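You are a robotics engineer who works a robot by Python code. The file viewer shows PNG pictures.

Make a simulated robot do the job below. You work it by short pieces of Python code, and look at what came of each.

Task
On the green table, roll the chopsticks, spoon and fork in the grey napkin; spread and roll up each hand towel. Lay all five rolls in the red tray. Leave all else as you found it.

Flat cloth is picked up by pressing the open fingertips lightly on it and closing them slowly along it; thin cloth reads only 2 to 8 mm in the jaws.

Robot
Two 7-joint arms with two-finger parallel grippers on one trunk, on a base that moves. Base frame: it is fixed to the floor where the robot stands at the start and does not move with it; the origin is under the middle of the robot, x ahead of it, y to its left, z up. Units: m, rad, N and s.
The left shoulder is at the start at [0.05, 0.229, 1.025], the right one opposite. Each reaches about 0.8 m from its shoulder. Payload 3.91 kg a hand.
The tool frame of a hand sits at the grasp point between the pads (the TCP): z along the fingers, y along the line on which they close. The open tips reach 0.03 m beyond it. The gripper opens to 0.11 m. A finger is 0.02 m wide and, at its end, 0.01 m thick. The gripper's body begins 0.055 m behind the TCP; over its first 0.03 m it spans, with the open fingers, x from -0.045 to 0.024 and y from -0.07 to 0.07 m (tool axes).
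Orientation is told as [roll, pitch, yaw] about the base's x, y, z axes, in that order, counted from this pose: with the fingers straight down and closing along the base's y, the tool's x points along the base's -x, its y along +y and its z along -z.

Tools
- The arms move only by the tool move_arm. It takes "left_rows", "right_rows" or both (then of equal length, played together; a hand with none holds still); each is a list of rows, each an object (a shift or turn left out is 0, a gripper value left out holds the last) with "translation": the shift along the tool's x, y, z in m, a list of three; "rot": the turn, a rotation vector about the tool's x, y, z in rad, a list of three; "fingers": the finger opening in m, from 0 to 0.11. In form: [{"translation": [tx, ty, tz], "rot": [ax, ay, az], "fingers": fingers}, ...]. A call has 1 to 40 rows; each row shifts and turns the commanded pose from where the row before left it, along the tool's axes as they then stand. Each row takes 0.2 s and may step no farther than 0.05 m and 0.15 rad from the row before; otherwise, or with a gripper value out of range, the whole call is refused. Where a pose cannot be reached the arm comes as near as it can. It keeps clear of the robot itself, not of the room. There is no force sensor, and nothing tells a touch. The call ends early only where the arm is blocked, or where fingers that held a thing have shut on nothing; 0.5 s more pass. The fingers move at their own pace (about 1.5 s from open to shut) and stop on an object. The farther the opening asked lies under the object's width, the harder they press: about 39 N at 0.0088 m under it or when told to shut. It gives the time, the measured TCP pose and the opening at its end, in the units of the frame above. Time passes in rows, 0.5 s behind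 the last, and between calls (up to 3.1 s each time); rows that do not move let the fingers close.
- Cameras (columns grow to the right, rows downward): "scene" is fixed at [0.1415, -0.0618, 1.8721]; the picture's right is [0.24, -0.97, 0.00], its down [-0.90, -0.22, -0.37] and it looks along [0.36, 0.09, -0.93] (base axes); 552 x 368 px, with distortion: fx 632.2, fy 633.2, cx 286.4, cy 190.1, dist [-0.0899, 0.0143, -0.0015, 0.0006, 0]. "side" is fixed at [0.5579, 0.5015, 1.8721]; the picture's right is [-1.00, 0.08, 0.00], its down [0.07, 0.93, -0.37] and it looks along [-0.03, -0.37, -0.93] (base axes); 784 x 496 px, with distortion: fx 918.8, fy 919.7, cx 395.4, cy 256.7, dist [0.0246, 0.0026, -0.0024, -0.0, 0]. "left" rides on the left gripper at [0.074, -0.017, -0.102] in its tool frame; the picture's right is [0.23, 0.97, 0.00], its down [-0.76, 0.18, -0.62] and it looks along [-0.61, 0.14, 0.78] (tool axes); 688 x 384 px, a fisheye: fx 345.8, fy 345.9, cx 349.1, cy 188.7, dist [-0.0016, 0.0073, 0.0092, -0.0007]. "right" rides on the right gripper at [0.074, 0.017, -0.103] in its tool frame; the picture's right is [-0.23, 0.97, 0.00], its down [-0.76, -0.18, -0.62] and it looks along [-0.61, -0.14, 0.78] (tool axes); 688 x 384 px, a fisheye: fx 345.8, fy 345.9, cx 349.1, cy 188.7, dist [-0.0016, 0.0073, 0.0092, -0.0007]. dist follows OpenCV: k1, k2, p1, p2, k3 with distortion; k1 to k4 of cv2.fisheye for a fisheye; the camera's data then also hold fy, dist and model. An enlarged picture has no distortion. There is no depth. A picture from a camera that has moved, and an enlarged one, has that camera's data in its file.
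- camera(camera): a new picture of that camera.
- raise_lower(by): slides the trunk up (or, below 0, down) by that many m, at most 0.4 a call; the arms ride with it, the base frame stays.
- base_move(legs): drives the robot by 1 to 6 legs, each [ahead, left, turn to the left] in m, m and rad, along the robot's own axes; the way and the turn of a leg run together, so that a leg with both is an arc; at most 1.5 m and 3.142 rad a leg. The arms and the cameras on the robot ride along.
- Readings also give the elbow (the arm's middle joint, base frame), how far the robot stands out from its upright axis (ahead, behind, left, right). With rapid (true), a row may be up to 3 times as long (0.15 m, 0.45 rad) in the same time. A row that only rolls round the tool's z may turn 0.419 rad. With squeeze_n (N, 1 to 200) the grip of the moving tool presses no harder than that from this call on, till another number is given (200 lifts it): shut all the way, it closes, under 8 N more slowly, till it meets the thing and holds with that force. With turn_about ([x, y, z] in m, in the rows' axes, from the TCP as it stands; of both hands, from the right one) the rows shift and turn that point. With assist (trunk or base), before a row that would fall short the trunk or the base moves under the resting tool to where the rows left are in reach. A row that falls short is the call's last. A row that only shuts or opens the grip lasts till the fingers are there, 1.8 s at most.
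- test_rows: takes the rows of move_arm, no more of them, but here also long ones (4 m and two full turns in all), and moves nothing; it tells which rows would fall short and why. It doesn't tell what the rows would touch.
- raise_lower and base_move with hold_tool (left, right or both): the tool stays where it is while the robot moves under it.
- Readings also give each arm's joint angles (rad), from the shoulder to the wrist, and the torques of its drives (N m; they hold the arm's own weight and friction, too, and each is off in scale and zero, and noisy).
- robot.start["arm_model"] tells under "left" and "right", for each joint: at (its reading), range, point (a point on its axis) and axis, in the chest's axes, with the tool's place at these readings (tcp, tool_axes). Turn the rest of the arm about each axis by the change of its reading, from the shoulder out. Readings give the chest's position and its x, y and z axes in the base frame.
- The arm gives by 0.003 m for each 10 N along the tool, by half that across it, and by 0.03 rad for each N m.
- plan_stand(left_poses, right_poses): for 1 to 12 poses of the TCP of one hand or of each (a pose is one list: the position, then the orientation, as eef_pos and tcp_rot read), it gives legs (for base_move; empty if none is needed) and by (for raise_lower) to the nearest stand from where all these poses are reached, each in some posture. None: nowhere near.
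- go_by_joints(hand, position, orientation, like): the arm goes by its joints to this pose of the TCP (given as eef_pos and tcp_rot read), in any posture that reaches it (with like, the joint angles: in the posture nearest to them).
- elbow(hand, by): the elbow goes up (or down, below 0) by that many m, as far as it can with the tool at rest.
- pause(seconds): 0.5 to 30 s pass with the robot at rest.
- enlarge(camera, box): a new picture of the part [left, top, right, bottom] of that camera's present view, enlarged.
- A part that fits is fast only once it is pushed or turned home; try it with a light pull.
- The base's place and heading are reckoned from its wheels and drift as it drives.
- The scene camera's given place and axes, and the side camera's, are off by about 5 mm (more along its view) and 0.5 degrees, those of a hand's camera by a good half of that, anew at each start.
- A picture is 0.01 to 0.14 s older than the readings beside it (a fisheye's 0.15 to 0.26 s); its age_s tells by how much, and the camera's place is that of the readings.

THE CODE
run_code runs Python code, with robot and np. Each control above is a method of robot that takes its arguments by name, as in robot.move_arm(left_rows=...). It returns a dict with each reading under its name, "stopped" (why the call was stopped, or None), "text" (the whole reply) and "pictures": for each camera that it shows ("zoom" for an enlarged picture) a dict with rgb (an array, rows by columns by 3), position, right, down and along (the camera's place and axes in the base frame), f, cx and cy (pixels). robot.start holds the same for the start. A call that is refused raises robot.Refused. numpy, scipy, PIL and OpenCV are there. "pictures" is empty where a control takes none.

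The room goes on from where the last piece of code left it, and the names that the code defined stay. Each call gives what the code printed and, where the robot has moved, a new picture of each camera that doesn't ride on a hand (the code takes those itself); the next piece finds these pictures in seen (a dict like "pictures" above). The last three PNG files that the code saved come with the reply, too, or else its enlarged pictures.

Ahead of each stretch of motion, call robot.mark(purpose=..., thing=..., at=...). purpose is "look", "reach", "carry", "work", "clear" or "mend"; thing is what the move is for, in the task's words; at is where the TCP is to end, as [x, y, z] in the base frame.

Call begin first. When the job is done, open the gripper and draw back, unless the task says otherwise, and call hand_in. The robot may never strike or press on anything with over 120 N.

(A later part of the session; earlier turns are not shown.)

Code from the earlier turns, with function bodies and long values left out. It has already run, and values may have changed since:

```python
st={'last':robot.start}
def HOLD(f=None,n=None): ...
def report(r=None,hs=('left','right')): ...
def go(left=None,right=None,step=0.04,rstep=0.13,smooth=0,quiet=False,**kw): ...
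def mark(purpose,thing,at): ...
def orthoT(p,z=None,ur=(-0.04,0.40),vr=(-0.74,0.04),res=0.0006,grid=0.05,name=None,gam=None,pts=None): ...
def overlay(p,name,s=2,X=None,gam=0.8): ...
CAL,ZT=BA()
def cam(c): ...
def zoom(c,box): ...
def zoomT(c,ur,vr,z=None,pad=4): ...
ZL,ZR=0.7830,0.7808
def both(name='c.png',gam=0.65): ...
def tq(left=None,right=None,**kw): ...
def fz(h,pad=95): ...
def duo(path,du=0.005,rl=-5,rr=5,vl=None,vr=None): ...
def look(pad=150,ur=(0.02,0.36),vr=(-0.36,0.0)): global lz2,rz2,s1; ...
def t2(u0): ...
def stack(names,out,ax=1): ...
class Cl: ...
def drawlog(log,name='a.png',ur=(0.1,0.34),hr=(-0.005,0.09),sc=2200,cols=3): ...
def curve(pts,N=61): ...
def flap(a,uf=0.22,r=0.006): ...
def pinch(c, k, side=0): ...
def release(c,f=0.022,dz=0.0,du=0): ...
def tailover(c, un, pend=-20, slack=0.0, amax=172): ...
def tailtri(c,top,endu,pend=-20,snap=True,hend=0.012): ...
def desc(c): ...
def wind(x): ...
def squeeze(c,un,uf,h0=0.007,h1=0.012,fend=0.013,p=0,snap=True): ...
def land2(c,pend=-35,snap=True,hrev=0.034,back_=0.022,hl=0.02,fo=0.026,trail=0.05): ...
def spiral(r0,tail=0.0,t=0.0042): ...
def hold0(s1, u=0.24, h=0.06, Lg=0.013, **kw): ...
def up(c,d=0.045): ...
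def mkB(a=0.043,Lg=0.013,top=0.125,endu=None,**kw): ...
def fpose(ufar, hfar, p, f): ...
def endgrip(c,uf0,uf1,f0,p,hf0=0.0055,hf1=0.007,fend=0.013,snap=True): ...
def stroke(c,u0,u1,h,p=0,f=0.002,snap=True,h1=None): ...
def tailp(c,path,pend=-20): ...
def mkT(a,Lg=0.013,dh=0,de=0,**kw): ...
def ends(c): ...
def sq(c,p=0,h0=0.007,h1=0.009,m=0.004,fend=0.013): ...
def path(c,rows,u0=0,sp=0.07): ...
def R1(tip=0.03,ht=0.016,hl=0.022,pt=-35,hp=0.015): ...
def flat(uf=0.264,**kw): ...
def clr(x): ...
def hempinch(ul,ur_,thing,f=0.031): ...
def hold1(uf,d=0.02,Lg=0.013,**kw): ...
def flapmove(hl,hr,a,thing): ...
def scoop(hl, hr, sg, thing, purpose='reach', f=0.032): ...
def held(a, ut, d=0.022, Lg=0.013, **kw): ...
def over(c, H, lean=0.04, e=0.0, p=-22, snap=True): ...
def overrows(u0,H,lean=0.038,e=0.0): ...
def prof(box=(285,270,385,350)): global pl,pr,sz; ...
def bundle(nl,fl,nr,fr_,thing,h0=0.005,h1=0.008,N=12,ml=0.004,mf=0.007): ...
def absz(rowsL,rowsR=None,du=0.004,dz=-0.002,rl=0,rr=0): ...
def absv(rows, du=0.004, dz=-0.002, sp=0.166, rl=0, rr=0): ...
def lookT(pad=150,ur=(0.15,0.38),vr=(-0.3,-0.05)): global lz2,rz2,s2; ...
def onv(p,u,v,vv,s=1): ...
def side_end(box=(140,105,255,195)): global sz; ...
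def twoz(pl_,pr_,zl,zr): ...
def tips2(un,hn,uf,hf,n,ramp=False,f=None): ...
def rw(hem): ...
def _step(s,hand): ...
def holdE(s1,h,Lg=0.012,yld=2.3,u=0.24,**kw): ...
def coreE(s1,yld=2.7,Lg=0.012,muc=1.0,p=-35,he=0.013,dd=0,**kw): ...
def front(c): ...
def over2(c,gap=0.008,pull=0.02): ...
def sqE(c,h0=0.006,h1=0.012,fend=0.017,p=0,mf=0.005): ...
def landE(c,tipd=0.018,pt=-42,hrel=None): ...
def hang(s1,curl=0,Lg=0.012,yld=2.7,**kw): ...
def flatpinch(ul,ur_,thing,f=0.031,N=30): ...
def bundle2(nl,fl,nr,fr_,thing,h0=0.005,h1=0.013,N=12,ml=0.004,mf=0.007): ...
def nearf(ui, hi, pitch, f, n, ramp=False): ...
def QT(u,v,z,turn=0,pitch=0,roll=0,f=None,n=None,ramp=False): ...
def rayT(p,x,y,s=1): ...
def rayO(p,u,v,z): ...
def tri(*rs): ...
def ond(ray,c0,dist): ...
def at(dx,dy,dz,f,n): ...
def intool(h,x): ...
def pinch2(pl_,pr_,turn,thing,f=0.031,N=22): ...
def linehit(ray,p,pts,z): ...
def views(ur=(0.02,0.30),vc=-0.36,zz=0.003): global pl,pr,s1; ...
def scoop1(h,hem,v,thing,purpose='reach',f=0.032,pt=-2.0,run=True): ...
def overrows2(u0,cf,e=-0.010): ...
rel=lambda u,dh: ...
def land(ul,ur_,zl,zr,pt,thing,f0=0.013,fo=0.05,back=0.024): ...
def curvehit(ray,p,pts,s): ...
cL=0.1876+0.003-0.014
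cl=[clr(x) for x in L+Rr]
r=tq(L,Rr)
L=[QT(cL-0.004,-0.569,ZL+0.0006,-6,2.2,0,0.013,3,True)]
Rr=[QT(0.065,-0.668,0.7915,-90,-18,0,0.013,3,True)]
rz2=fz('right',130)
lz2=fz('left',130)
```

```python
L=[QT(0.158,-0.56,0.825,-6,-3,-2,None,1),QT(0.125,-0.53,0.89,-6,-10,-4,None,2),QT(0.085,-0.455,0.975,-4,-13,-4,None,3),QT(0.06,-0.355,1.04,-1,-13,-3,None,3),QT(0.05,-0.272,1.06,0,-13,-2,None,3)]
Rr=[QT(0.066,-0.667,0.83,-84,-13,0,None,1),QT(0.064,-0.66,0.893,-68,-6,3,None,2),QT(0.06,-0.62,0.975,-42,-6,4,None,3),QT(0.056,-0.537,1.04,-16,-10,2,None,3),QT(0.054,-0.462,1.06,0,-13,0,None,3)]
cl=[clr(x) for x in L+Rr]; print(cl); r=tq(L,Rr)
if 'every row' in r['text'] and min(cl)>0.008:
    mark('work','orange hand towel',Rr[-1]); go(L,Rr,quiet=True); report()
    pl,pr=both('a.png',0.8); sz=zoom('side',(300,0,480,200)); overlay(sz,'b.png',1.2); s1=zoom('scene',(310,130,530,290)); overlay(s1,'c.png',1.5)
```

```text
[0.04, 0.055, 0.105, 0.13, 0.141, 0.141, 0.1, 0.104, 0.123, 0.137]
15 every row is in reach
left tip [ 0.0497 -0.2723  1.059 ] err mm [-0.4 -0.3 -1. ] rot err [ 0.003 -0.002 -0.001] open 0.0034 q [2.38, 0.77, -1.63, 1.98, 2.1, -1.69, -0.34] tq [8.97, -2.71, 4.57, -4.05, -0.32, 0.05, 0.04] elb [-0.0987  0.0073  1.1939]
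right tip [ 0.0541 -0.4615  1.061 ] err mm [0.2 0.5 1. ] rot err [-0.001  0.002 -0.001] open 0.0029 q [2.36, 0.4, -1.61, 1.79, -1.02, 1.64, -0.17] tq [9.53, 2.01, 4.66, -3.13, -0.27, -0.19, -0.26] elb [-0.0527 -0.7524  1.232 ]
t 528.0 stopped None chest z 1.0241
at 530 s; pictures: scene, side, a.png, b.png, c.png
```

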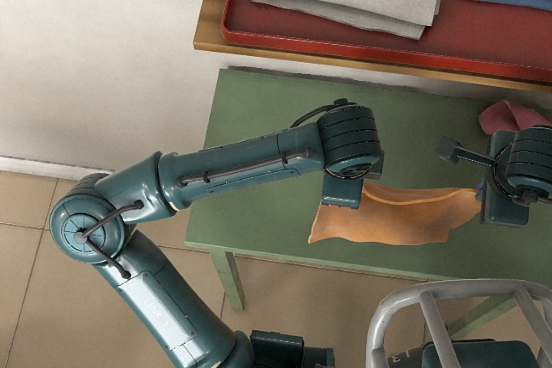

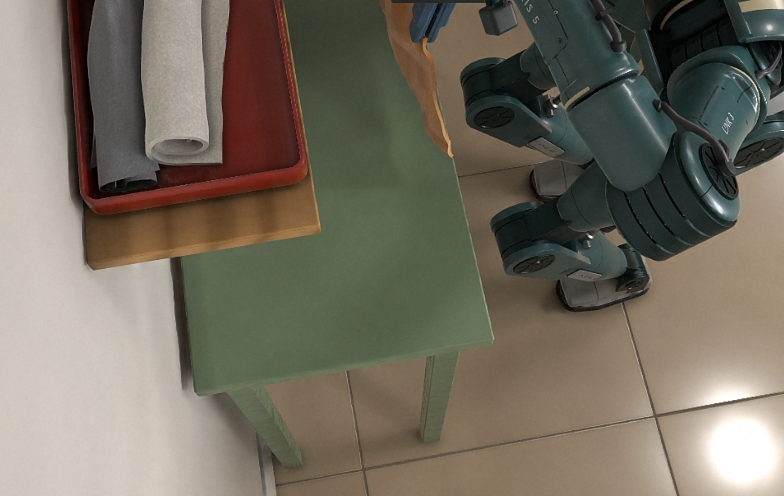

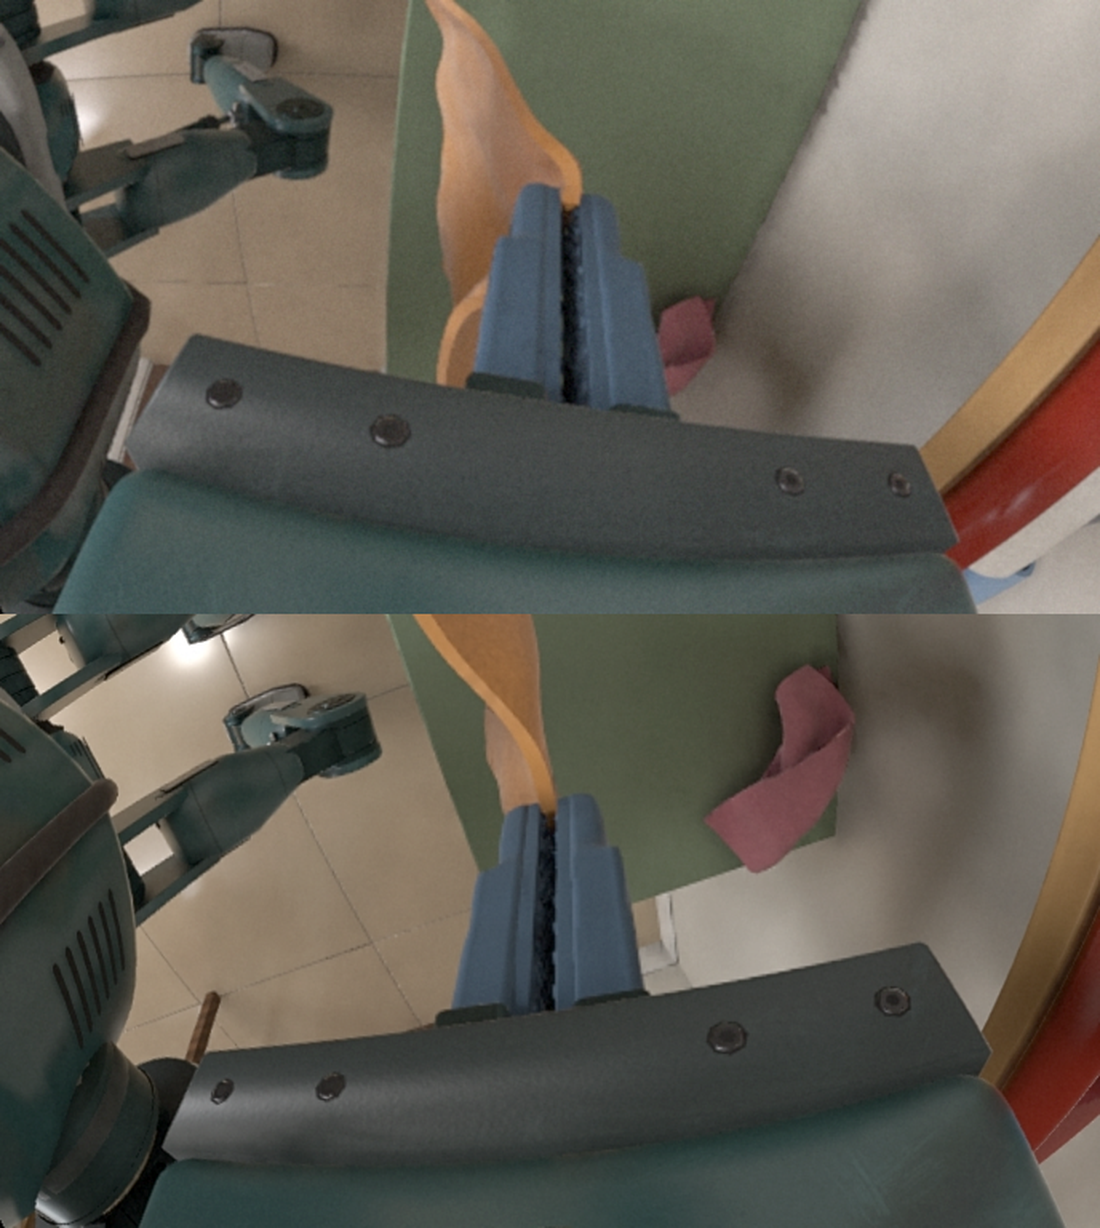

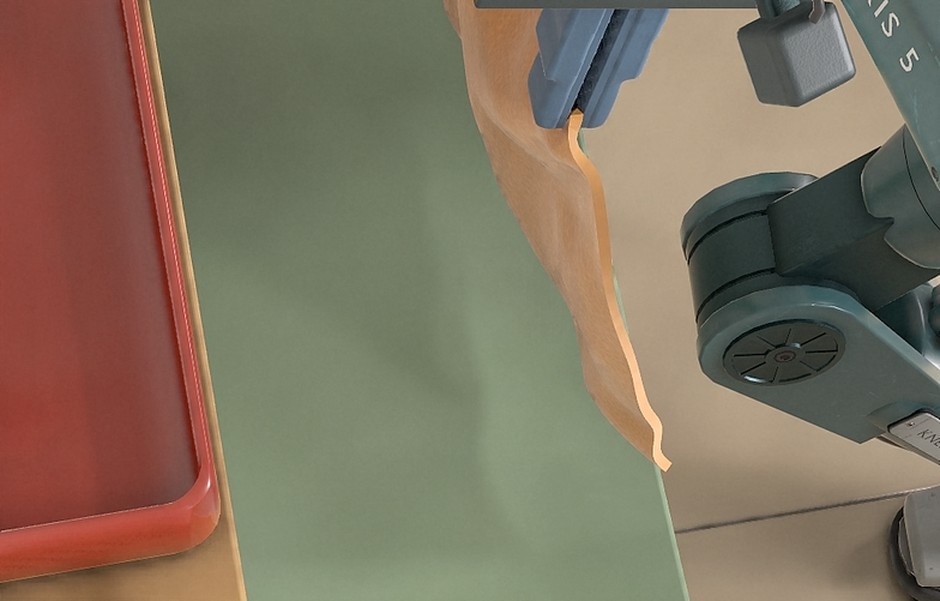

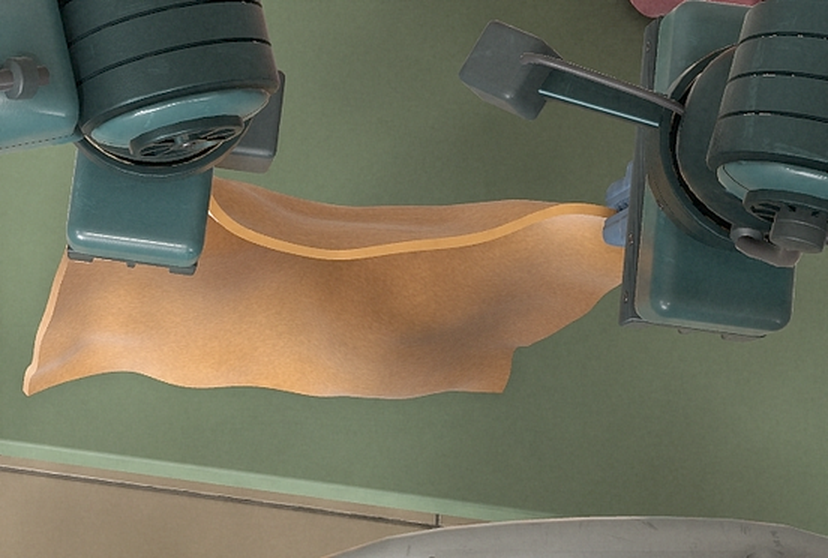

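```python
vl,vr=-0.268,-0.470
pth=[(0.044,0.250,-12,2),(0.054,0.229,-13,1),(0.099,0.186,-20,3),(0.170,0.116,-25,4),(0.229,0.058,-22,3),(0.270,0.014,-12,3)]
L=[QT(u,vl,ZL+h,0,pt,0,None,n) for u,h,pt,n in pth]
Rr=[QT(u+0.005,vr,ZR+h+0.001,0,pt,0,None,n) for u,h,pt,n in pth]
cl=[clr(x) for x in L+Rr]; print(cl); r=tq(L,Rr)
if 'every row' in r['text'] and min(cl)>0.01:
    mark('work','orange hand towel',Rr[-1]); go(L,Rr,quiet=True); report()
    pl,pr=both('b.png',0.8); s1=zoomT('scene',(0.0,0.36),(-0.55,-0.19)); orthoT(s1,ZT+0.003,(0.0,0.36),(-0.55,-0.19),0.0004,0.02,name='a.png',gam=0.8)
```

```text
[0.143, 0.137, 0.117, 0.066, 0.04, 0.063, 0.138, 0.132, 0.112, 0.061, 0.039, 0.064]
16 every row is in reach
left tip [ 0.2691 -0.268   0.7964] err mm [-1.  -0.1 -0.6] rot err [ 0.003 -0.003  0.001] open 0.0032 q [1.76, 0.5, -1.91, 1.41, 1.61, -1.22, -0.67] tq [16.63, 0.17, 5.92, -1.19, -0.23, 0.08, 0.02] elb [ 0.0144 -0.0607  1.071 ]
right tip [ 0.2751 -0.4693  0.7961] err mm [-0.1  0.6  0.3] rot err [ 0.004 -0.005  0.001] open 0.0029 q [1.76, 0.21, -1.94, 1.22, -1.46, 1.21, -0.57] tq [16.59, 1.59, 5.39, -1.21, -0.25, -0.14, -0.19] elb [ 0.042  -0.6971  1.076 ]
t 533.4 stopped None chest z 1.0248
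at 533 s; pictures: scene, side, b.png, a.png
```

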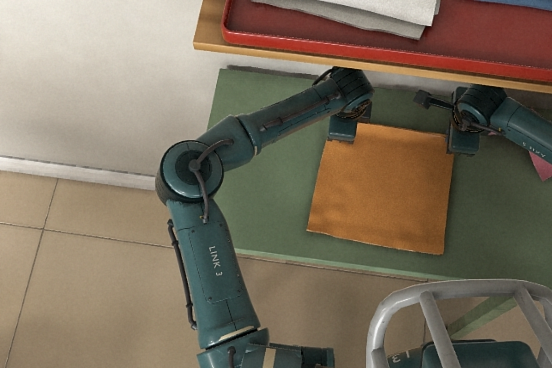

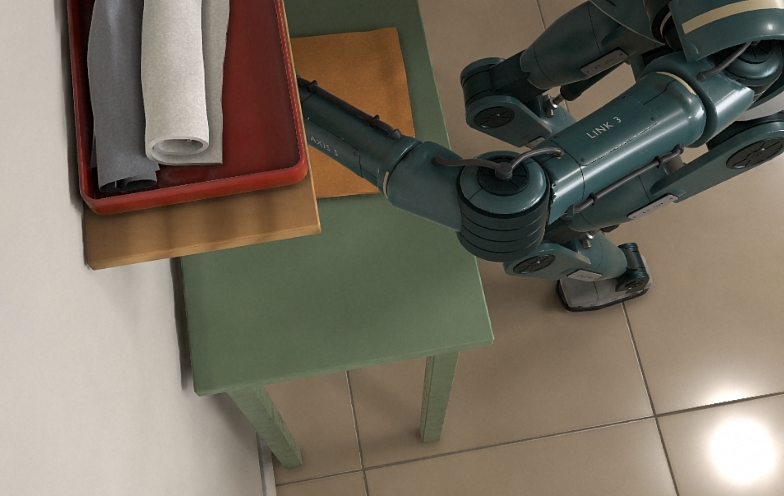

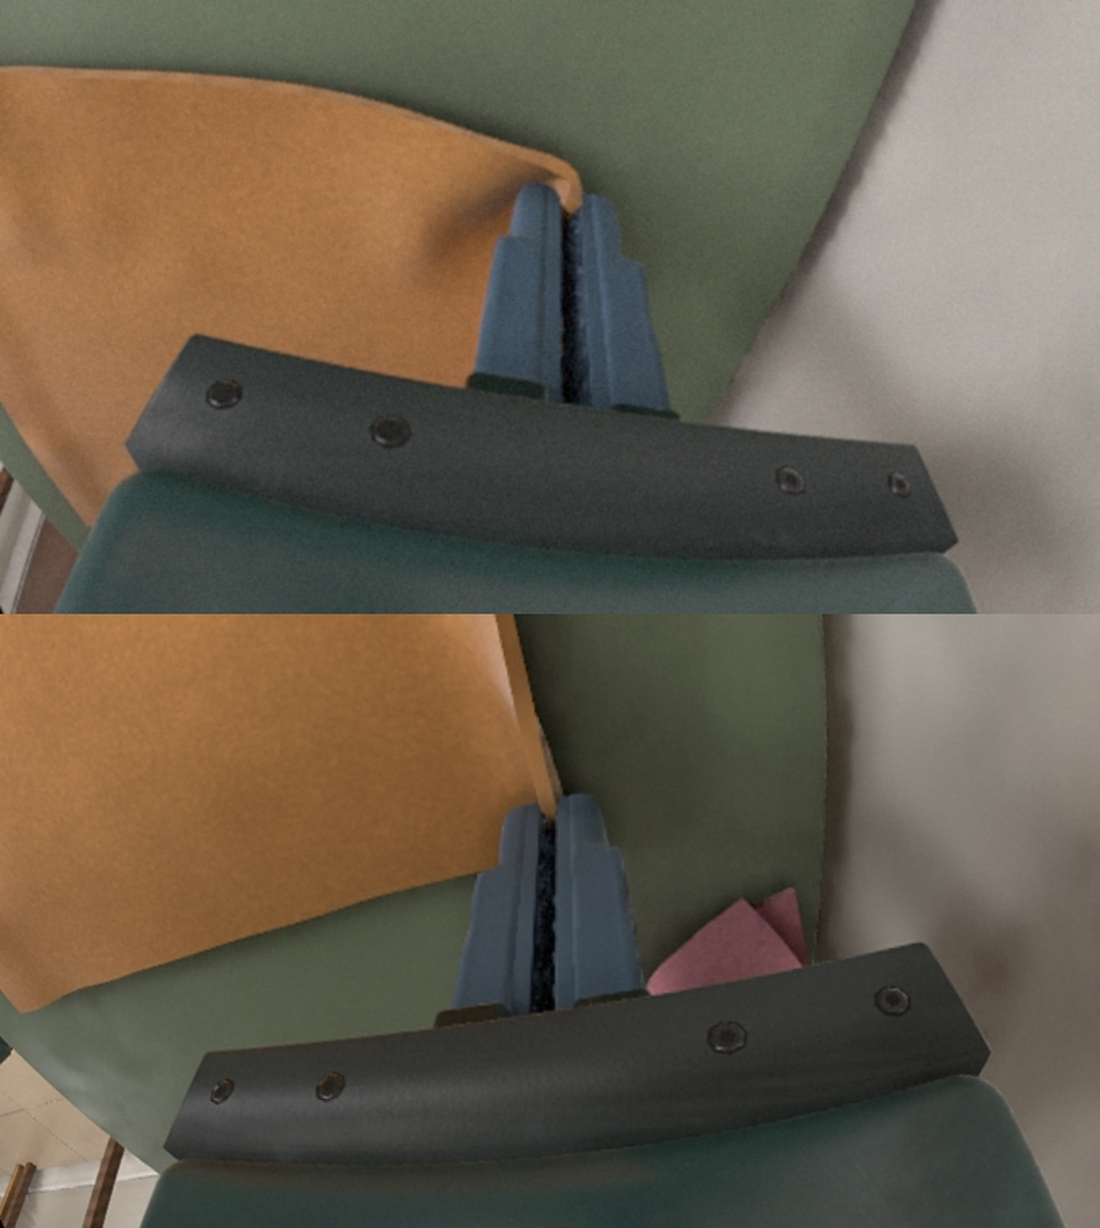

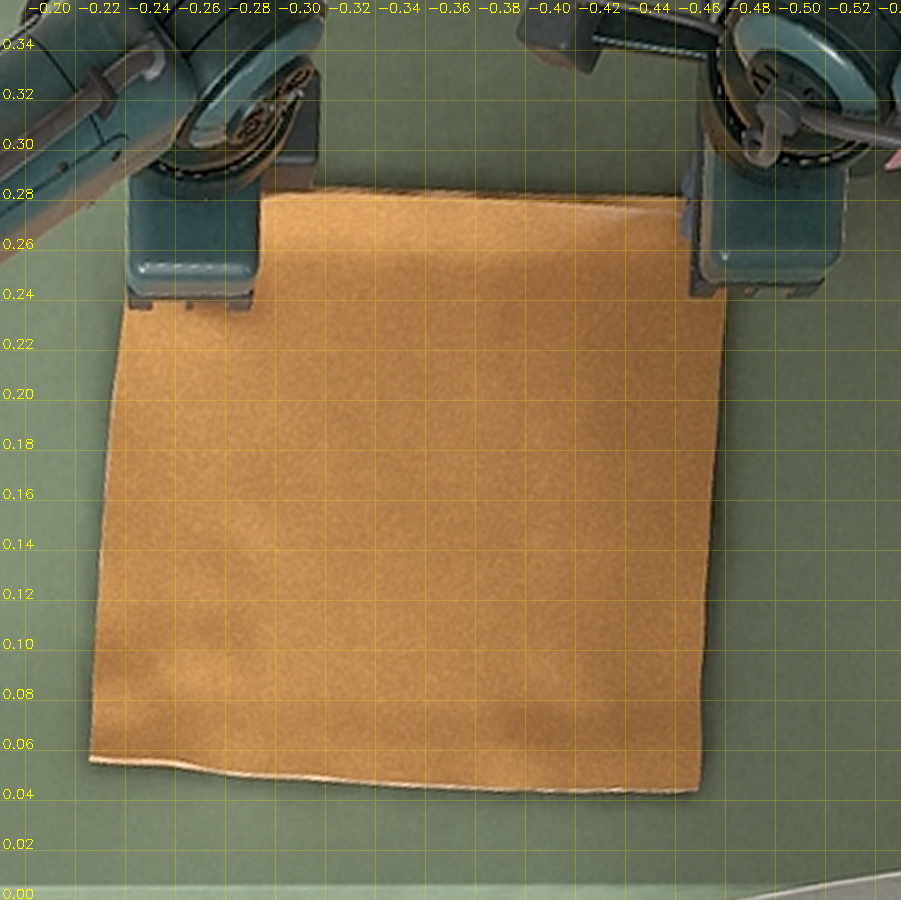

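```python
rel=lambda u,v,zz,ue,ve:[QT(u+0.004,v,zz+0.014,0,-12,0,0.016,2),QT(u+0.022,v,zz+0.015,0,-14,0,0.022,1),QT(u+0.02,v,zz+0.04,0,-15,0,0.03,1),QT(0.21,(v+ve)/2,zz+0.055,-2,-10,0,0.031,2),QT(ue+0.012,ve,zz+0.05,-3.5,-2,0,0.031,3)]
L=rel(0.270,vl,ZL,0.098,-0.268); Rr=rel(0.275,vr,ZR,0.091,-0.436)
cl=[clr(x) for x in L+Rr]; print(cl); r=tq(L,Rr)
if 'every row' in r['text'] and min(cl)>0.008:
    mark('clear','orange hand towel',Rr[-1]); go(L,Rr,quiet=True,squeeze_n=200); report(); views(ur=(0.02,0.32),vc=-0.355)
```

```text
[0.063, 0.064, 0.04, 0.022, 0.062, 0.065, 0.066, 0.042, 0.024, 0.069]
9 every row is in reach
left tip [ 0.1093 -0.2674  0.8329] err mm [-0.7  0.5 -0.1] rot err [ 0.002 -0.002  0.005] open 0.0304 q [1.92, 0.72, -1.9, 1.96, 1.74, -1.38, -0.45] tq [12.13, -1.39, 6.22, -1.38, -0.03, -0.14, -0.06] elb [-0.0314 -0.0021  1.103 ]
right tip [ 0.1034 -0.4358  0.8311] err mm [0.3 0.  0.3] rot err [ 0.005 -0.003 -0.   ] open 0.0296 q [1.92, 0.29, -1.88, 1.77, -1.32, 1.3, -0.1] tq [12.6, 1.13, 5.57, -1.29, -0.02, -0.02, -0.26] elb [ 0.0259 -0.7207  1.1221]
t 535.7 stopped None chest z 1.0252
at 536 s; pictures: scene, side, b.png, a.png, c.png
```

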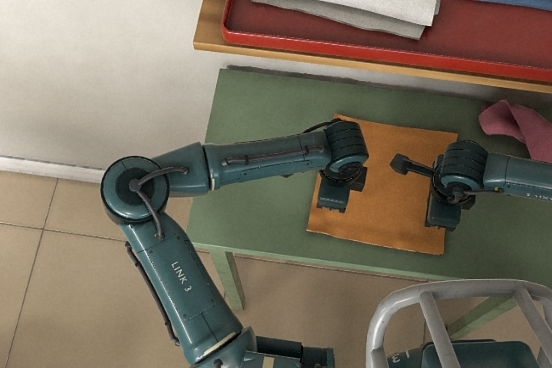

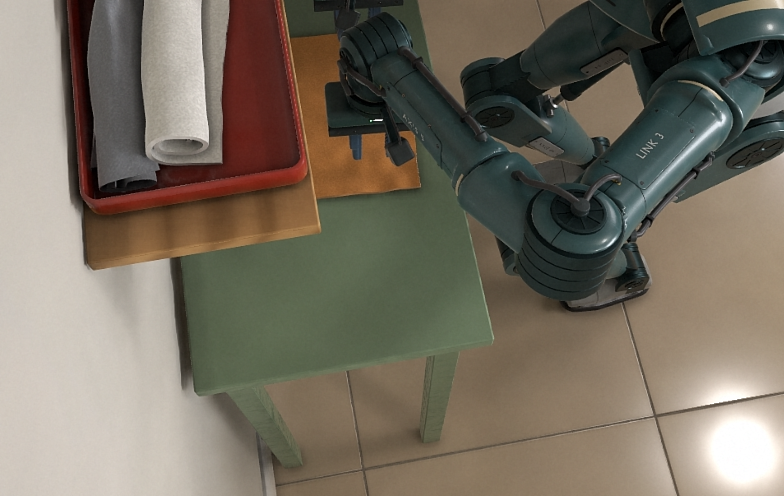

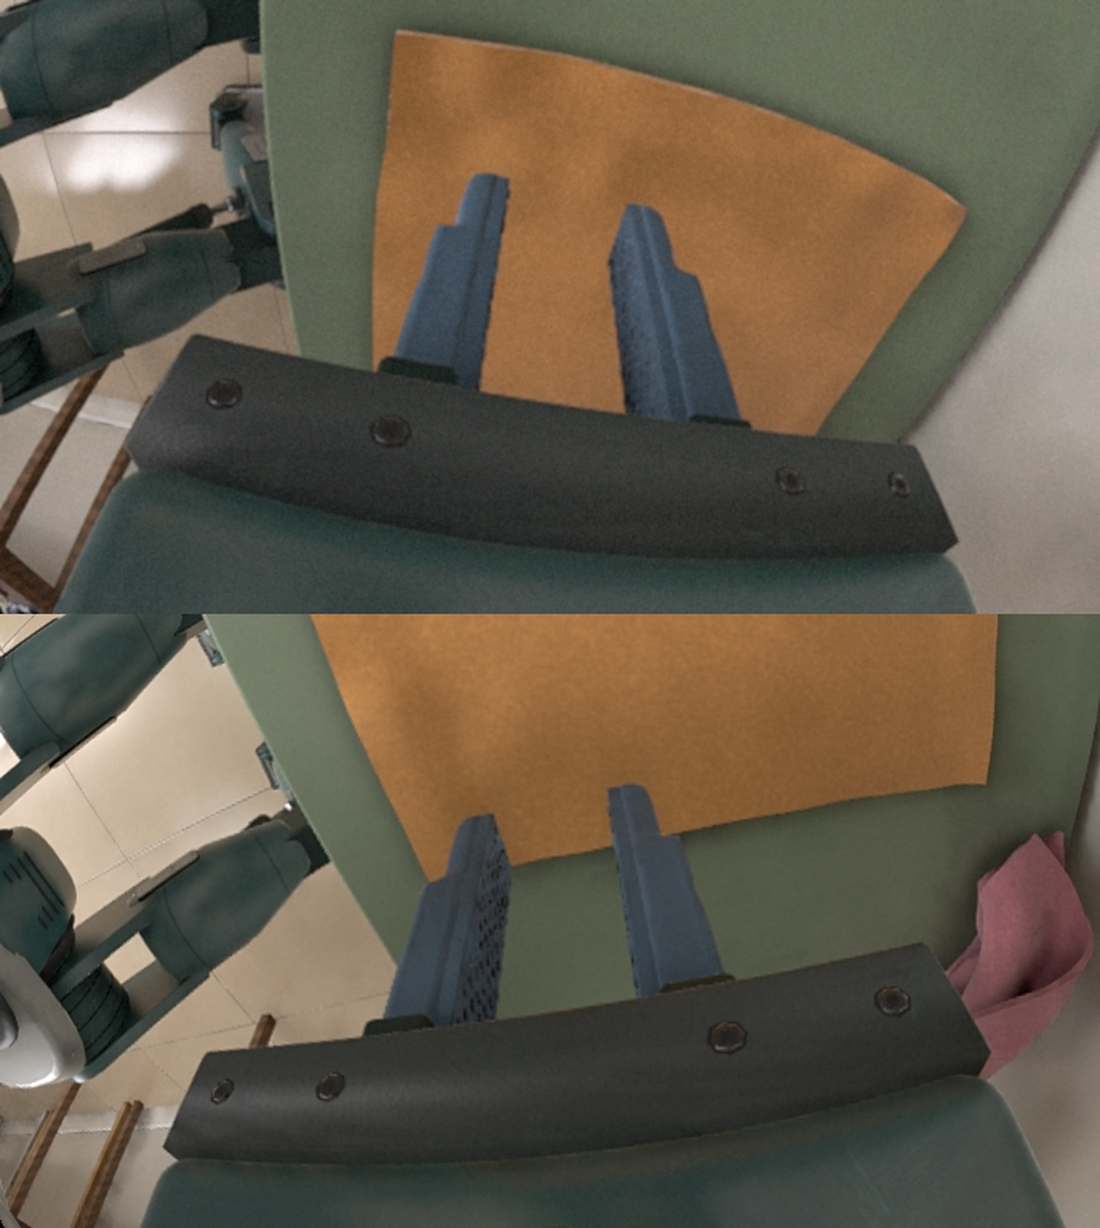

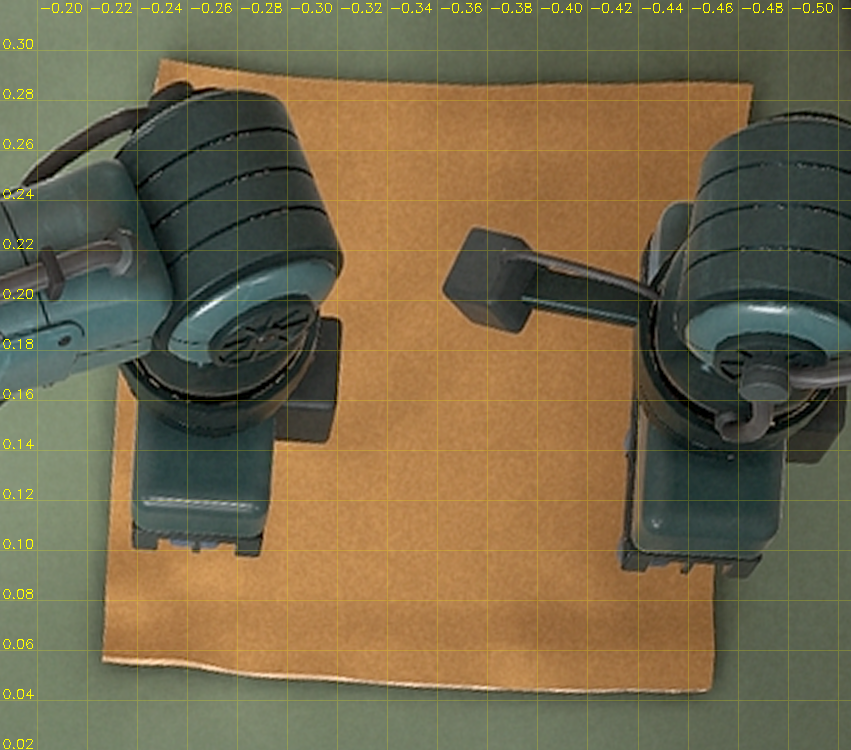

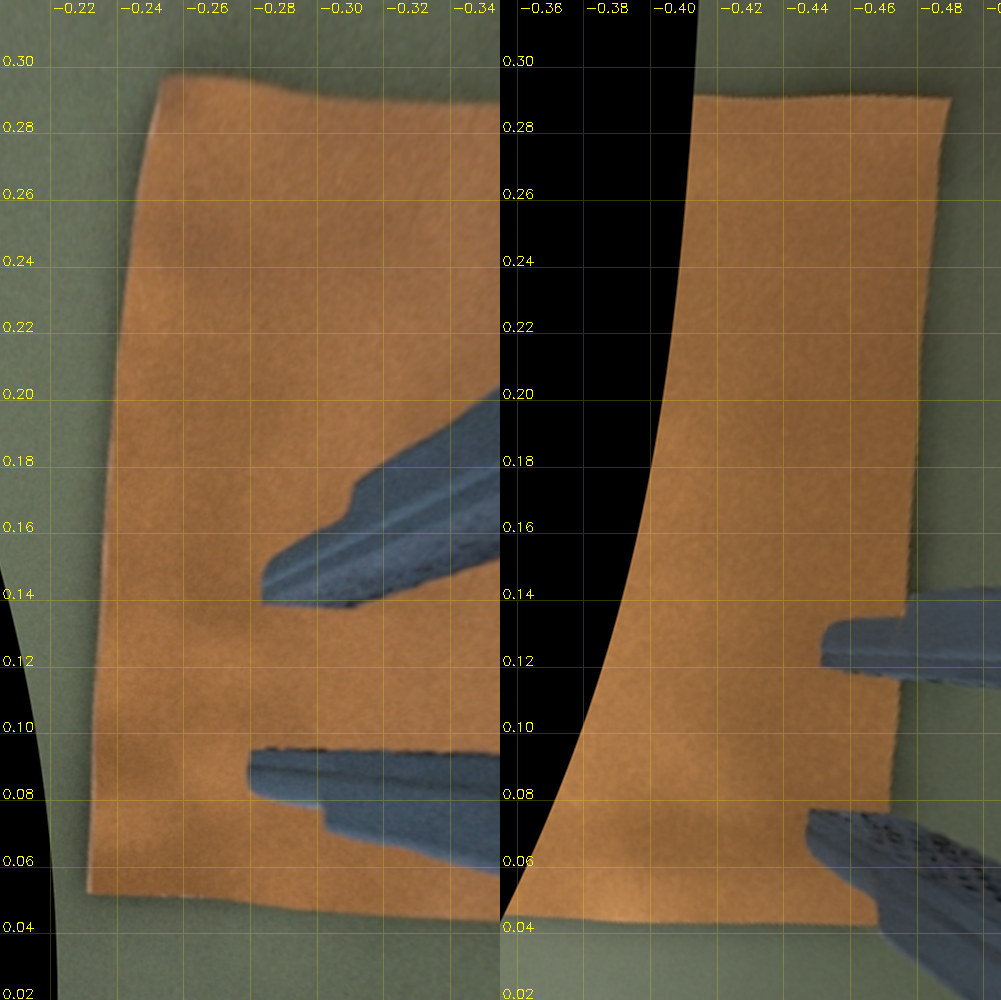

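```python
st['last']=robot.pause(seconds=1.0)
pinch2((0.094,-0.263),(0.0865,-0.442),-2.5,'orange hand towel')
look(150,ur=(0.02,0.32),vr=(-0.525,-0.185))
```

```text
left tip [ 0.0938 -0.2632  0.7863] err mm [-0.4 -0.4  3. ] rot err [ 0.005 -0.006 -0.003] open 0.0304 q [1.85, 0.73, -1.97, 2.0, 1.67, -1.3, -0.4] tq [9.69, -0.99, 4.2, -0.47, 0.01, 0.16, -0.02] elb [-2.7200e-02 -5.0000e-04  1.0849e+00]
right tip [ 0.0866 -0.4417  0.7833] err mm [-0.   0.4  2.8] rot err [-0.002 -0.003 -0.001] open 0.0296 q [1.85, 0.28, -1.95, 1.81, -1.37, 1.23, -0.08] tq [10.93, 1.24, 4.18, -0.2, 0.02, -0.3, -0.25] elb [ 0.0328 -0.7204  1.1   ]
t 537.7 stopped None chest z 1.0252
left tip [ 0.094  -0.2639  0.7862] err mm [-0.1 -0.8  2.9] rot err [-0.004 -0.002  0.001] open 0.0034 q [1.85, 0.73, -1.96, 2.0, 1.68, -1.3, -0.41] tq [9.01, -0.66, 3.36, -0.95, -0.2, -0.26, 0.01] elb [-2.800e-02  8.000e-04  1.084e+00]
right tip [ 0.0873 -0.4402  0.7843] err mm [0.6 1.6 3.8] rot err [ 0.008 -0.005  0.001] open 0.0042 q [1.85, 0.29, -1.94, 1.81, -1.37, 1.23, -0.09] tq [11.04, 1.88, 2.83, -0.24, -0.2, 0.6, -0.13] elb [ 0.0328 -0.7213  1.1   ]
t 540.1 stopped None chest z 1.0248
at 540 s; pictures: scene, side, a.png, b.png, c.png
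```

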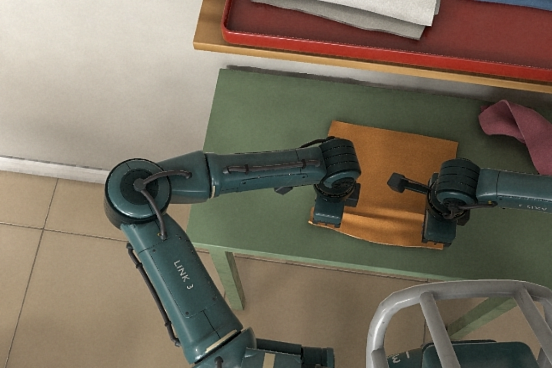

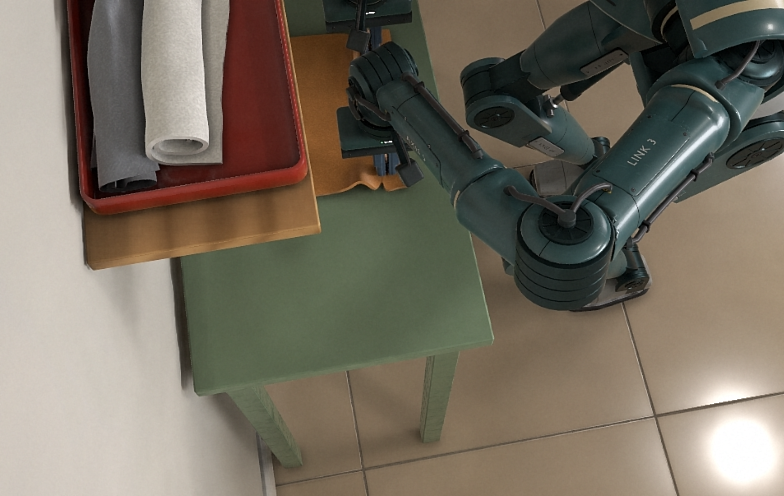

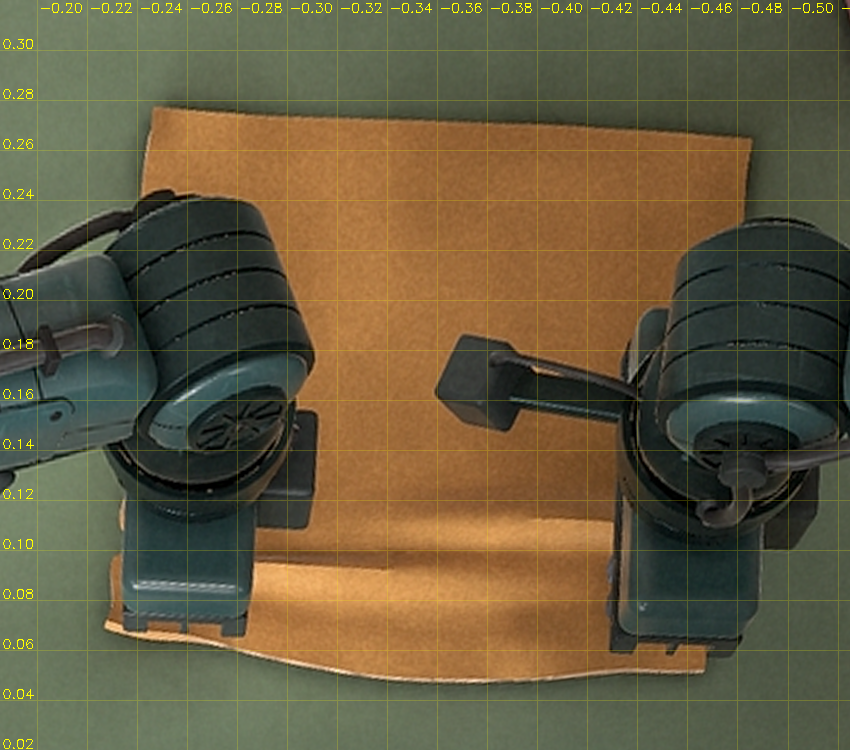

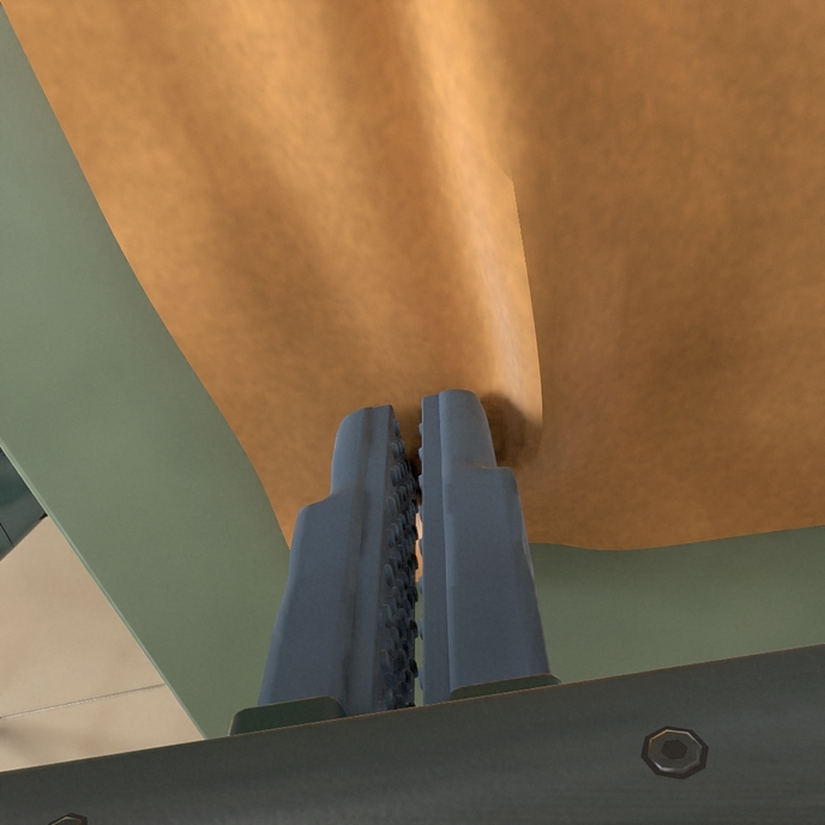

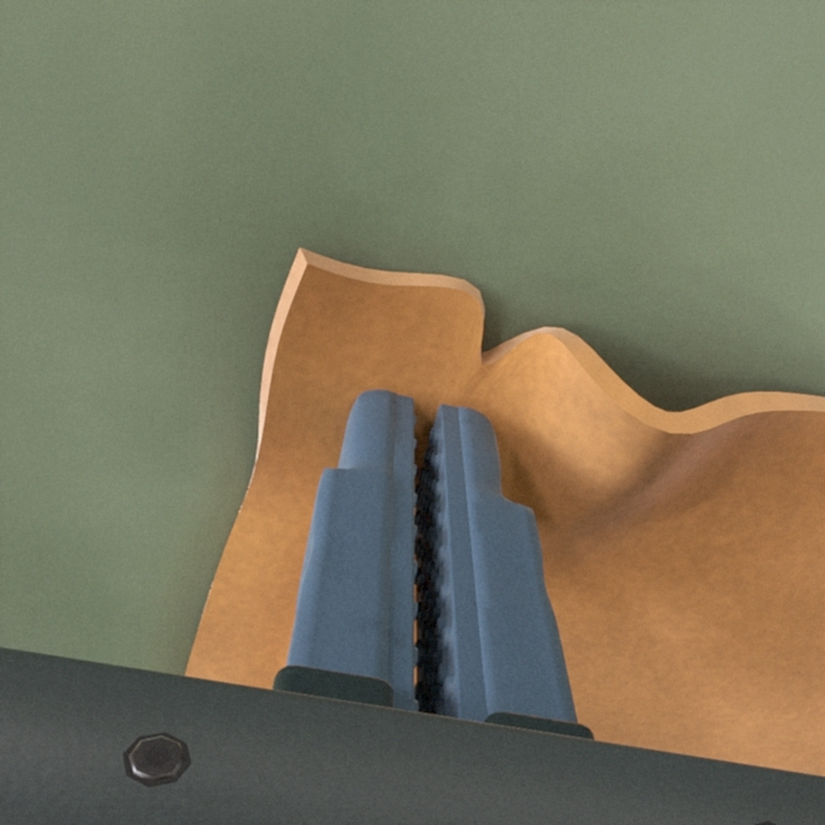

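```python
VL,VR=-0.272,-0.4505
L=[QT(0.082,-0.265,ZL+0.04,-2,-3,0,None,2),QT(0.06,-0.269,ZL+0.13,-1,-9,0,None,3),QT(0.042,VL,ZL+0.213,0,-12,0,None,3)]
Rr=[QT(0.078,-0.4435,ZR+0.04,-2,-3,0,None,2),QT(0.06,-0.4475,ZR+0.13,-1,-9,0,None,3),QT(0.046,VR,ZR+0.213,0,-12,0,None,3)]
cl=[clr(x) for x in L+Rr]; r=tq(L,Rr)
if 'every row' in r['text'] and min(cl)>0.008:
    mark('work','orange hand towel',Rr[-1]); go(L,Rr,quiet=True); report()
    pl,pr=both('b.png',0.8); sz=zoom('side',(340,0,480,200)); overlay(sz,'a.png',1.2); s1=zoom('scene',(300,130,510,290)); overlay(s1,'c.png',1.5)
```

```text
8 every row is in reach
left tip [ 0.0416 -0.2725  0.9956] err mm [-0.5 -0.6 -0.4] rot err [ 0.002 -0.001 -0.002] open 0.0032 q [2.3, 0.79, -1.69, 2.14, 2.01, -1.59, -0.25] tq [9.87, -1.37, 4.98, -3.34, -0.41, -0.27, 0.03] elb [-0.0901  0.0136  1.178 ]
right tip [ 0.0464 -0.4498  0.9944] err mm [0.5 0.5 0.7] rot err [ 0.007  0.004 -0.001] open 0.0036 q [2.26, 0.39, -1.65, 1.94, -1.11, 1.51, -0.05] tq [9.92, 1.54, 4.29, -3.16, -0.43, 0.49, -0.19] elb [-0.0323 -0.7504  1.211 ]
t 542.1 stopped None chest z 1.0246
at 543 s; pictures: scene, side, b.png, a.png, c.png
```

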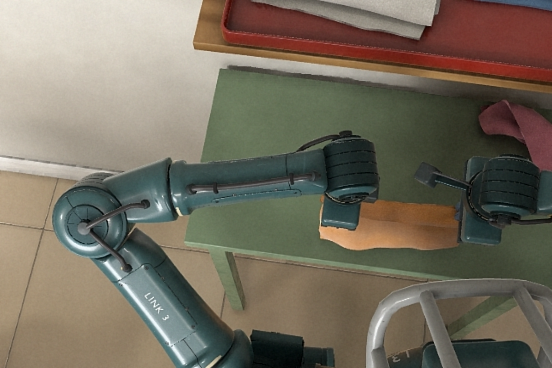

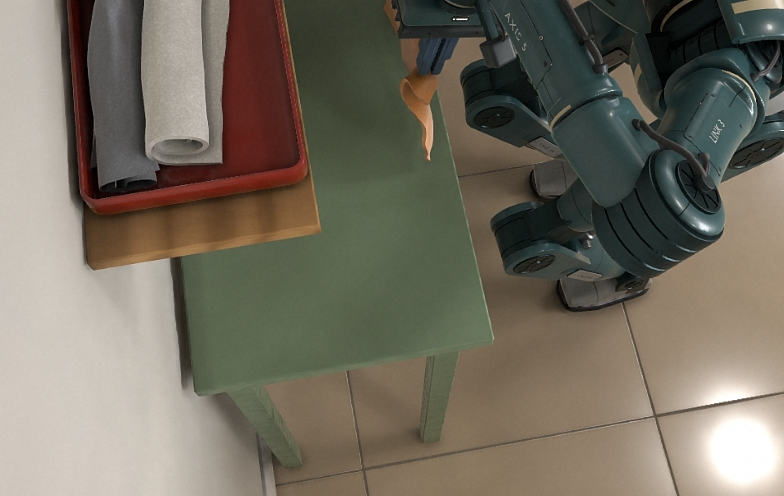

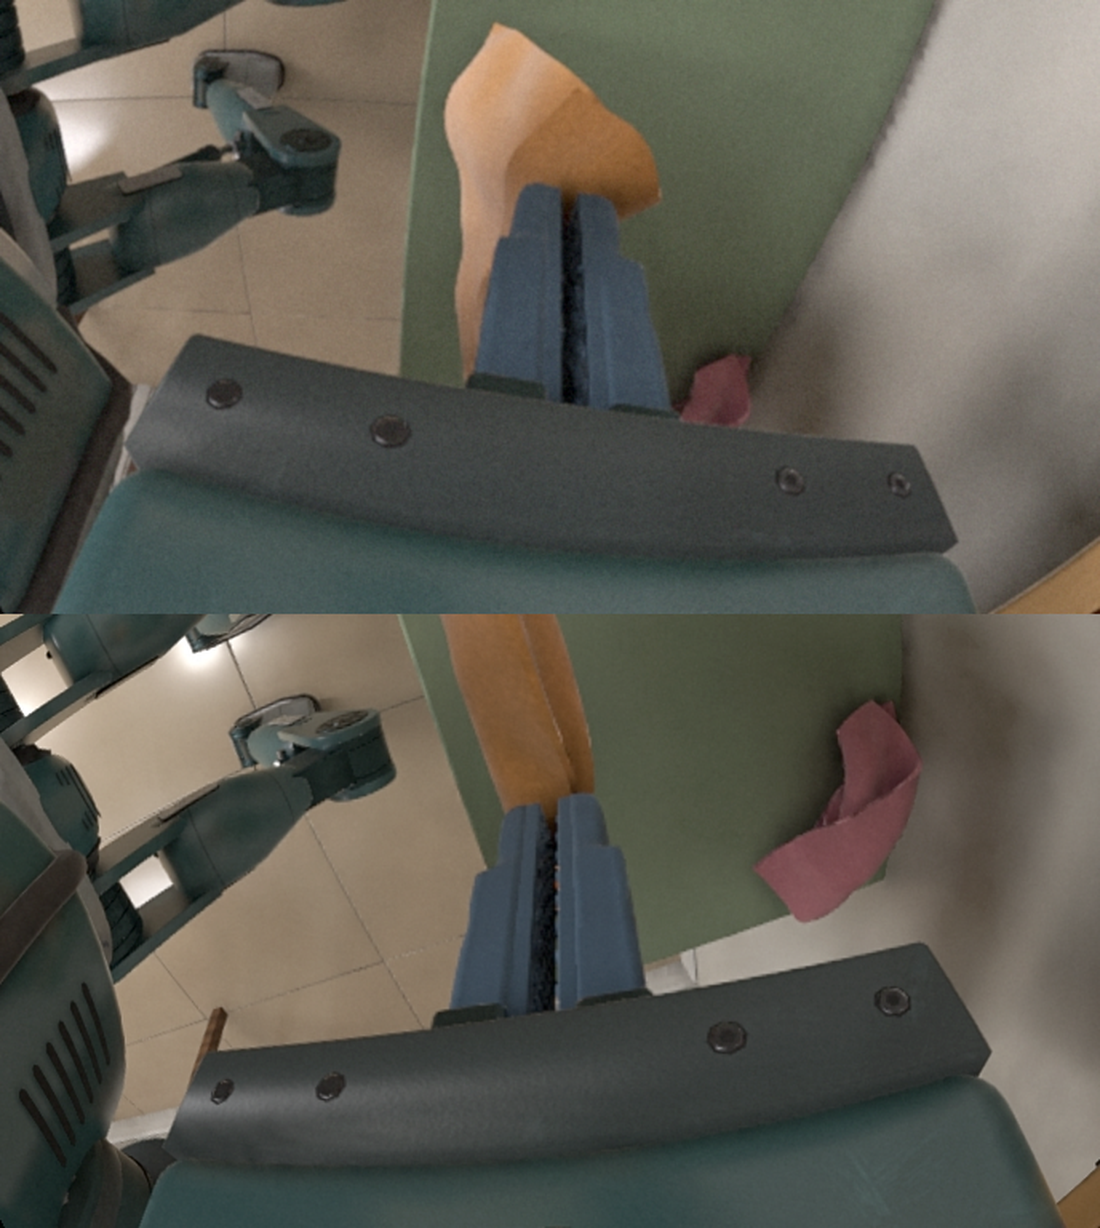

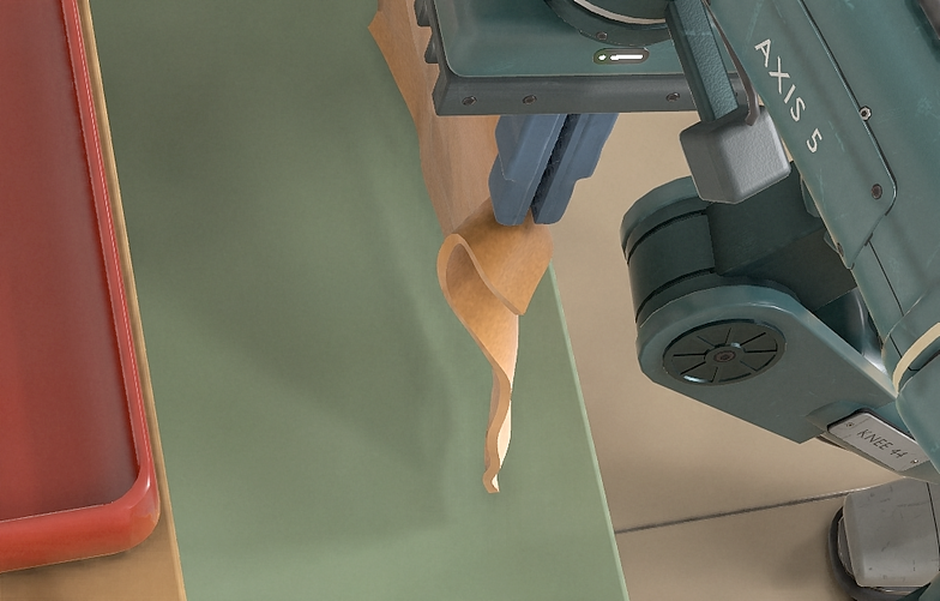

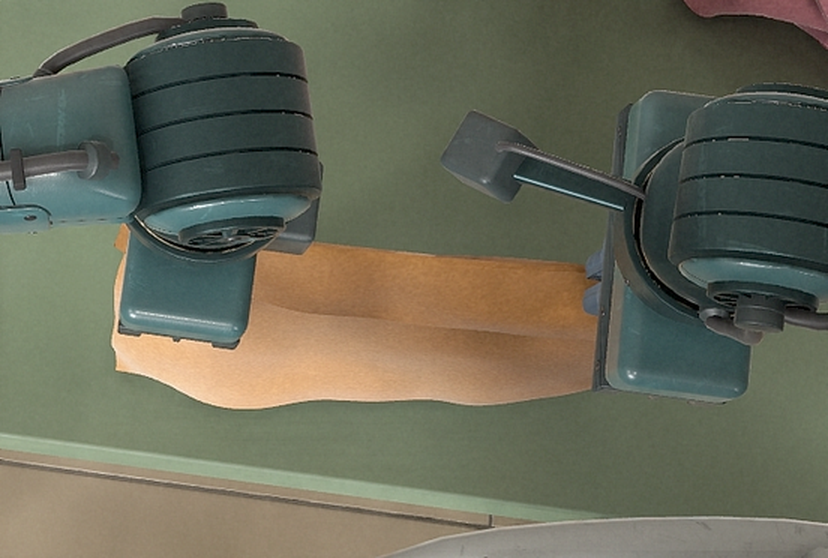

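```python
pth=[(0.058,0.198,-13,None,1),(0.086,0.177,-16,None,1),(0.124,0.134,-20,None,2),(0.184,0.078,-14,None,3),(0.230,0.05,-8,None,2),(0.238,0.034,-14,None,1)]
L,Rr=duo(pth,0.004,0,0); cl=[clr(x) for x in L+Rr]; print(cl); r=tq(L,Rr)
if 'every row' in r['text'] and min(cl)>0.008:
    mark('work','orange hand towel',Rr[-1]); go(L,Rr,quiet=True); report(); look(170,ur=(0.02,0.32),vr=(-0.53,-0.19))
```

```text
[0.133, 0.116, 0.092, 0.027, 0.024, 0.045, 0.129, 0.112, 0.088, 0.025, 0.026, 0.047]
10 every row is in reach
left tip [ 0.2372 -0.2729  0.8161] err mm [-0.7 -1.  -0.9] rot err [0.002 0.004 0.003] open 0.0032 q [1.84, 0.56, -1.94, 1.6, 1.59, -1.22, -0.55] tq [14.83, 1.25, 5.42, -1.97, -0.59, -0.37, 0.01] elb [ 8.00e-04 -4.32e-02  1.09e+00]
right tip [ 0.2427 -0.4487  0.8144] err mm [ 0.8  1.7 -0.4] rot err [0.002 0.004 0.003] open 0.0034 q [1.82, 0.22, -1.93, 1.39, -1.49, 1.22, -0.42] tq [15.6, 2.64, 4.52, -2.3, -0.63, 0.47, -0.18] elb [ 0.0378 -0.6996  1.0942]
t 549.2 stopped None chest z 1.0245
at 549 s; pictures: scene, side, a.png, b.png, c.png
```

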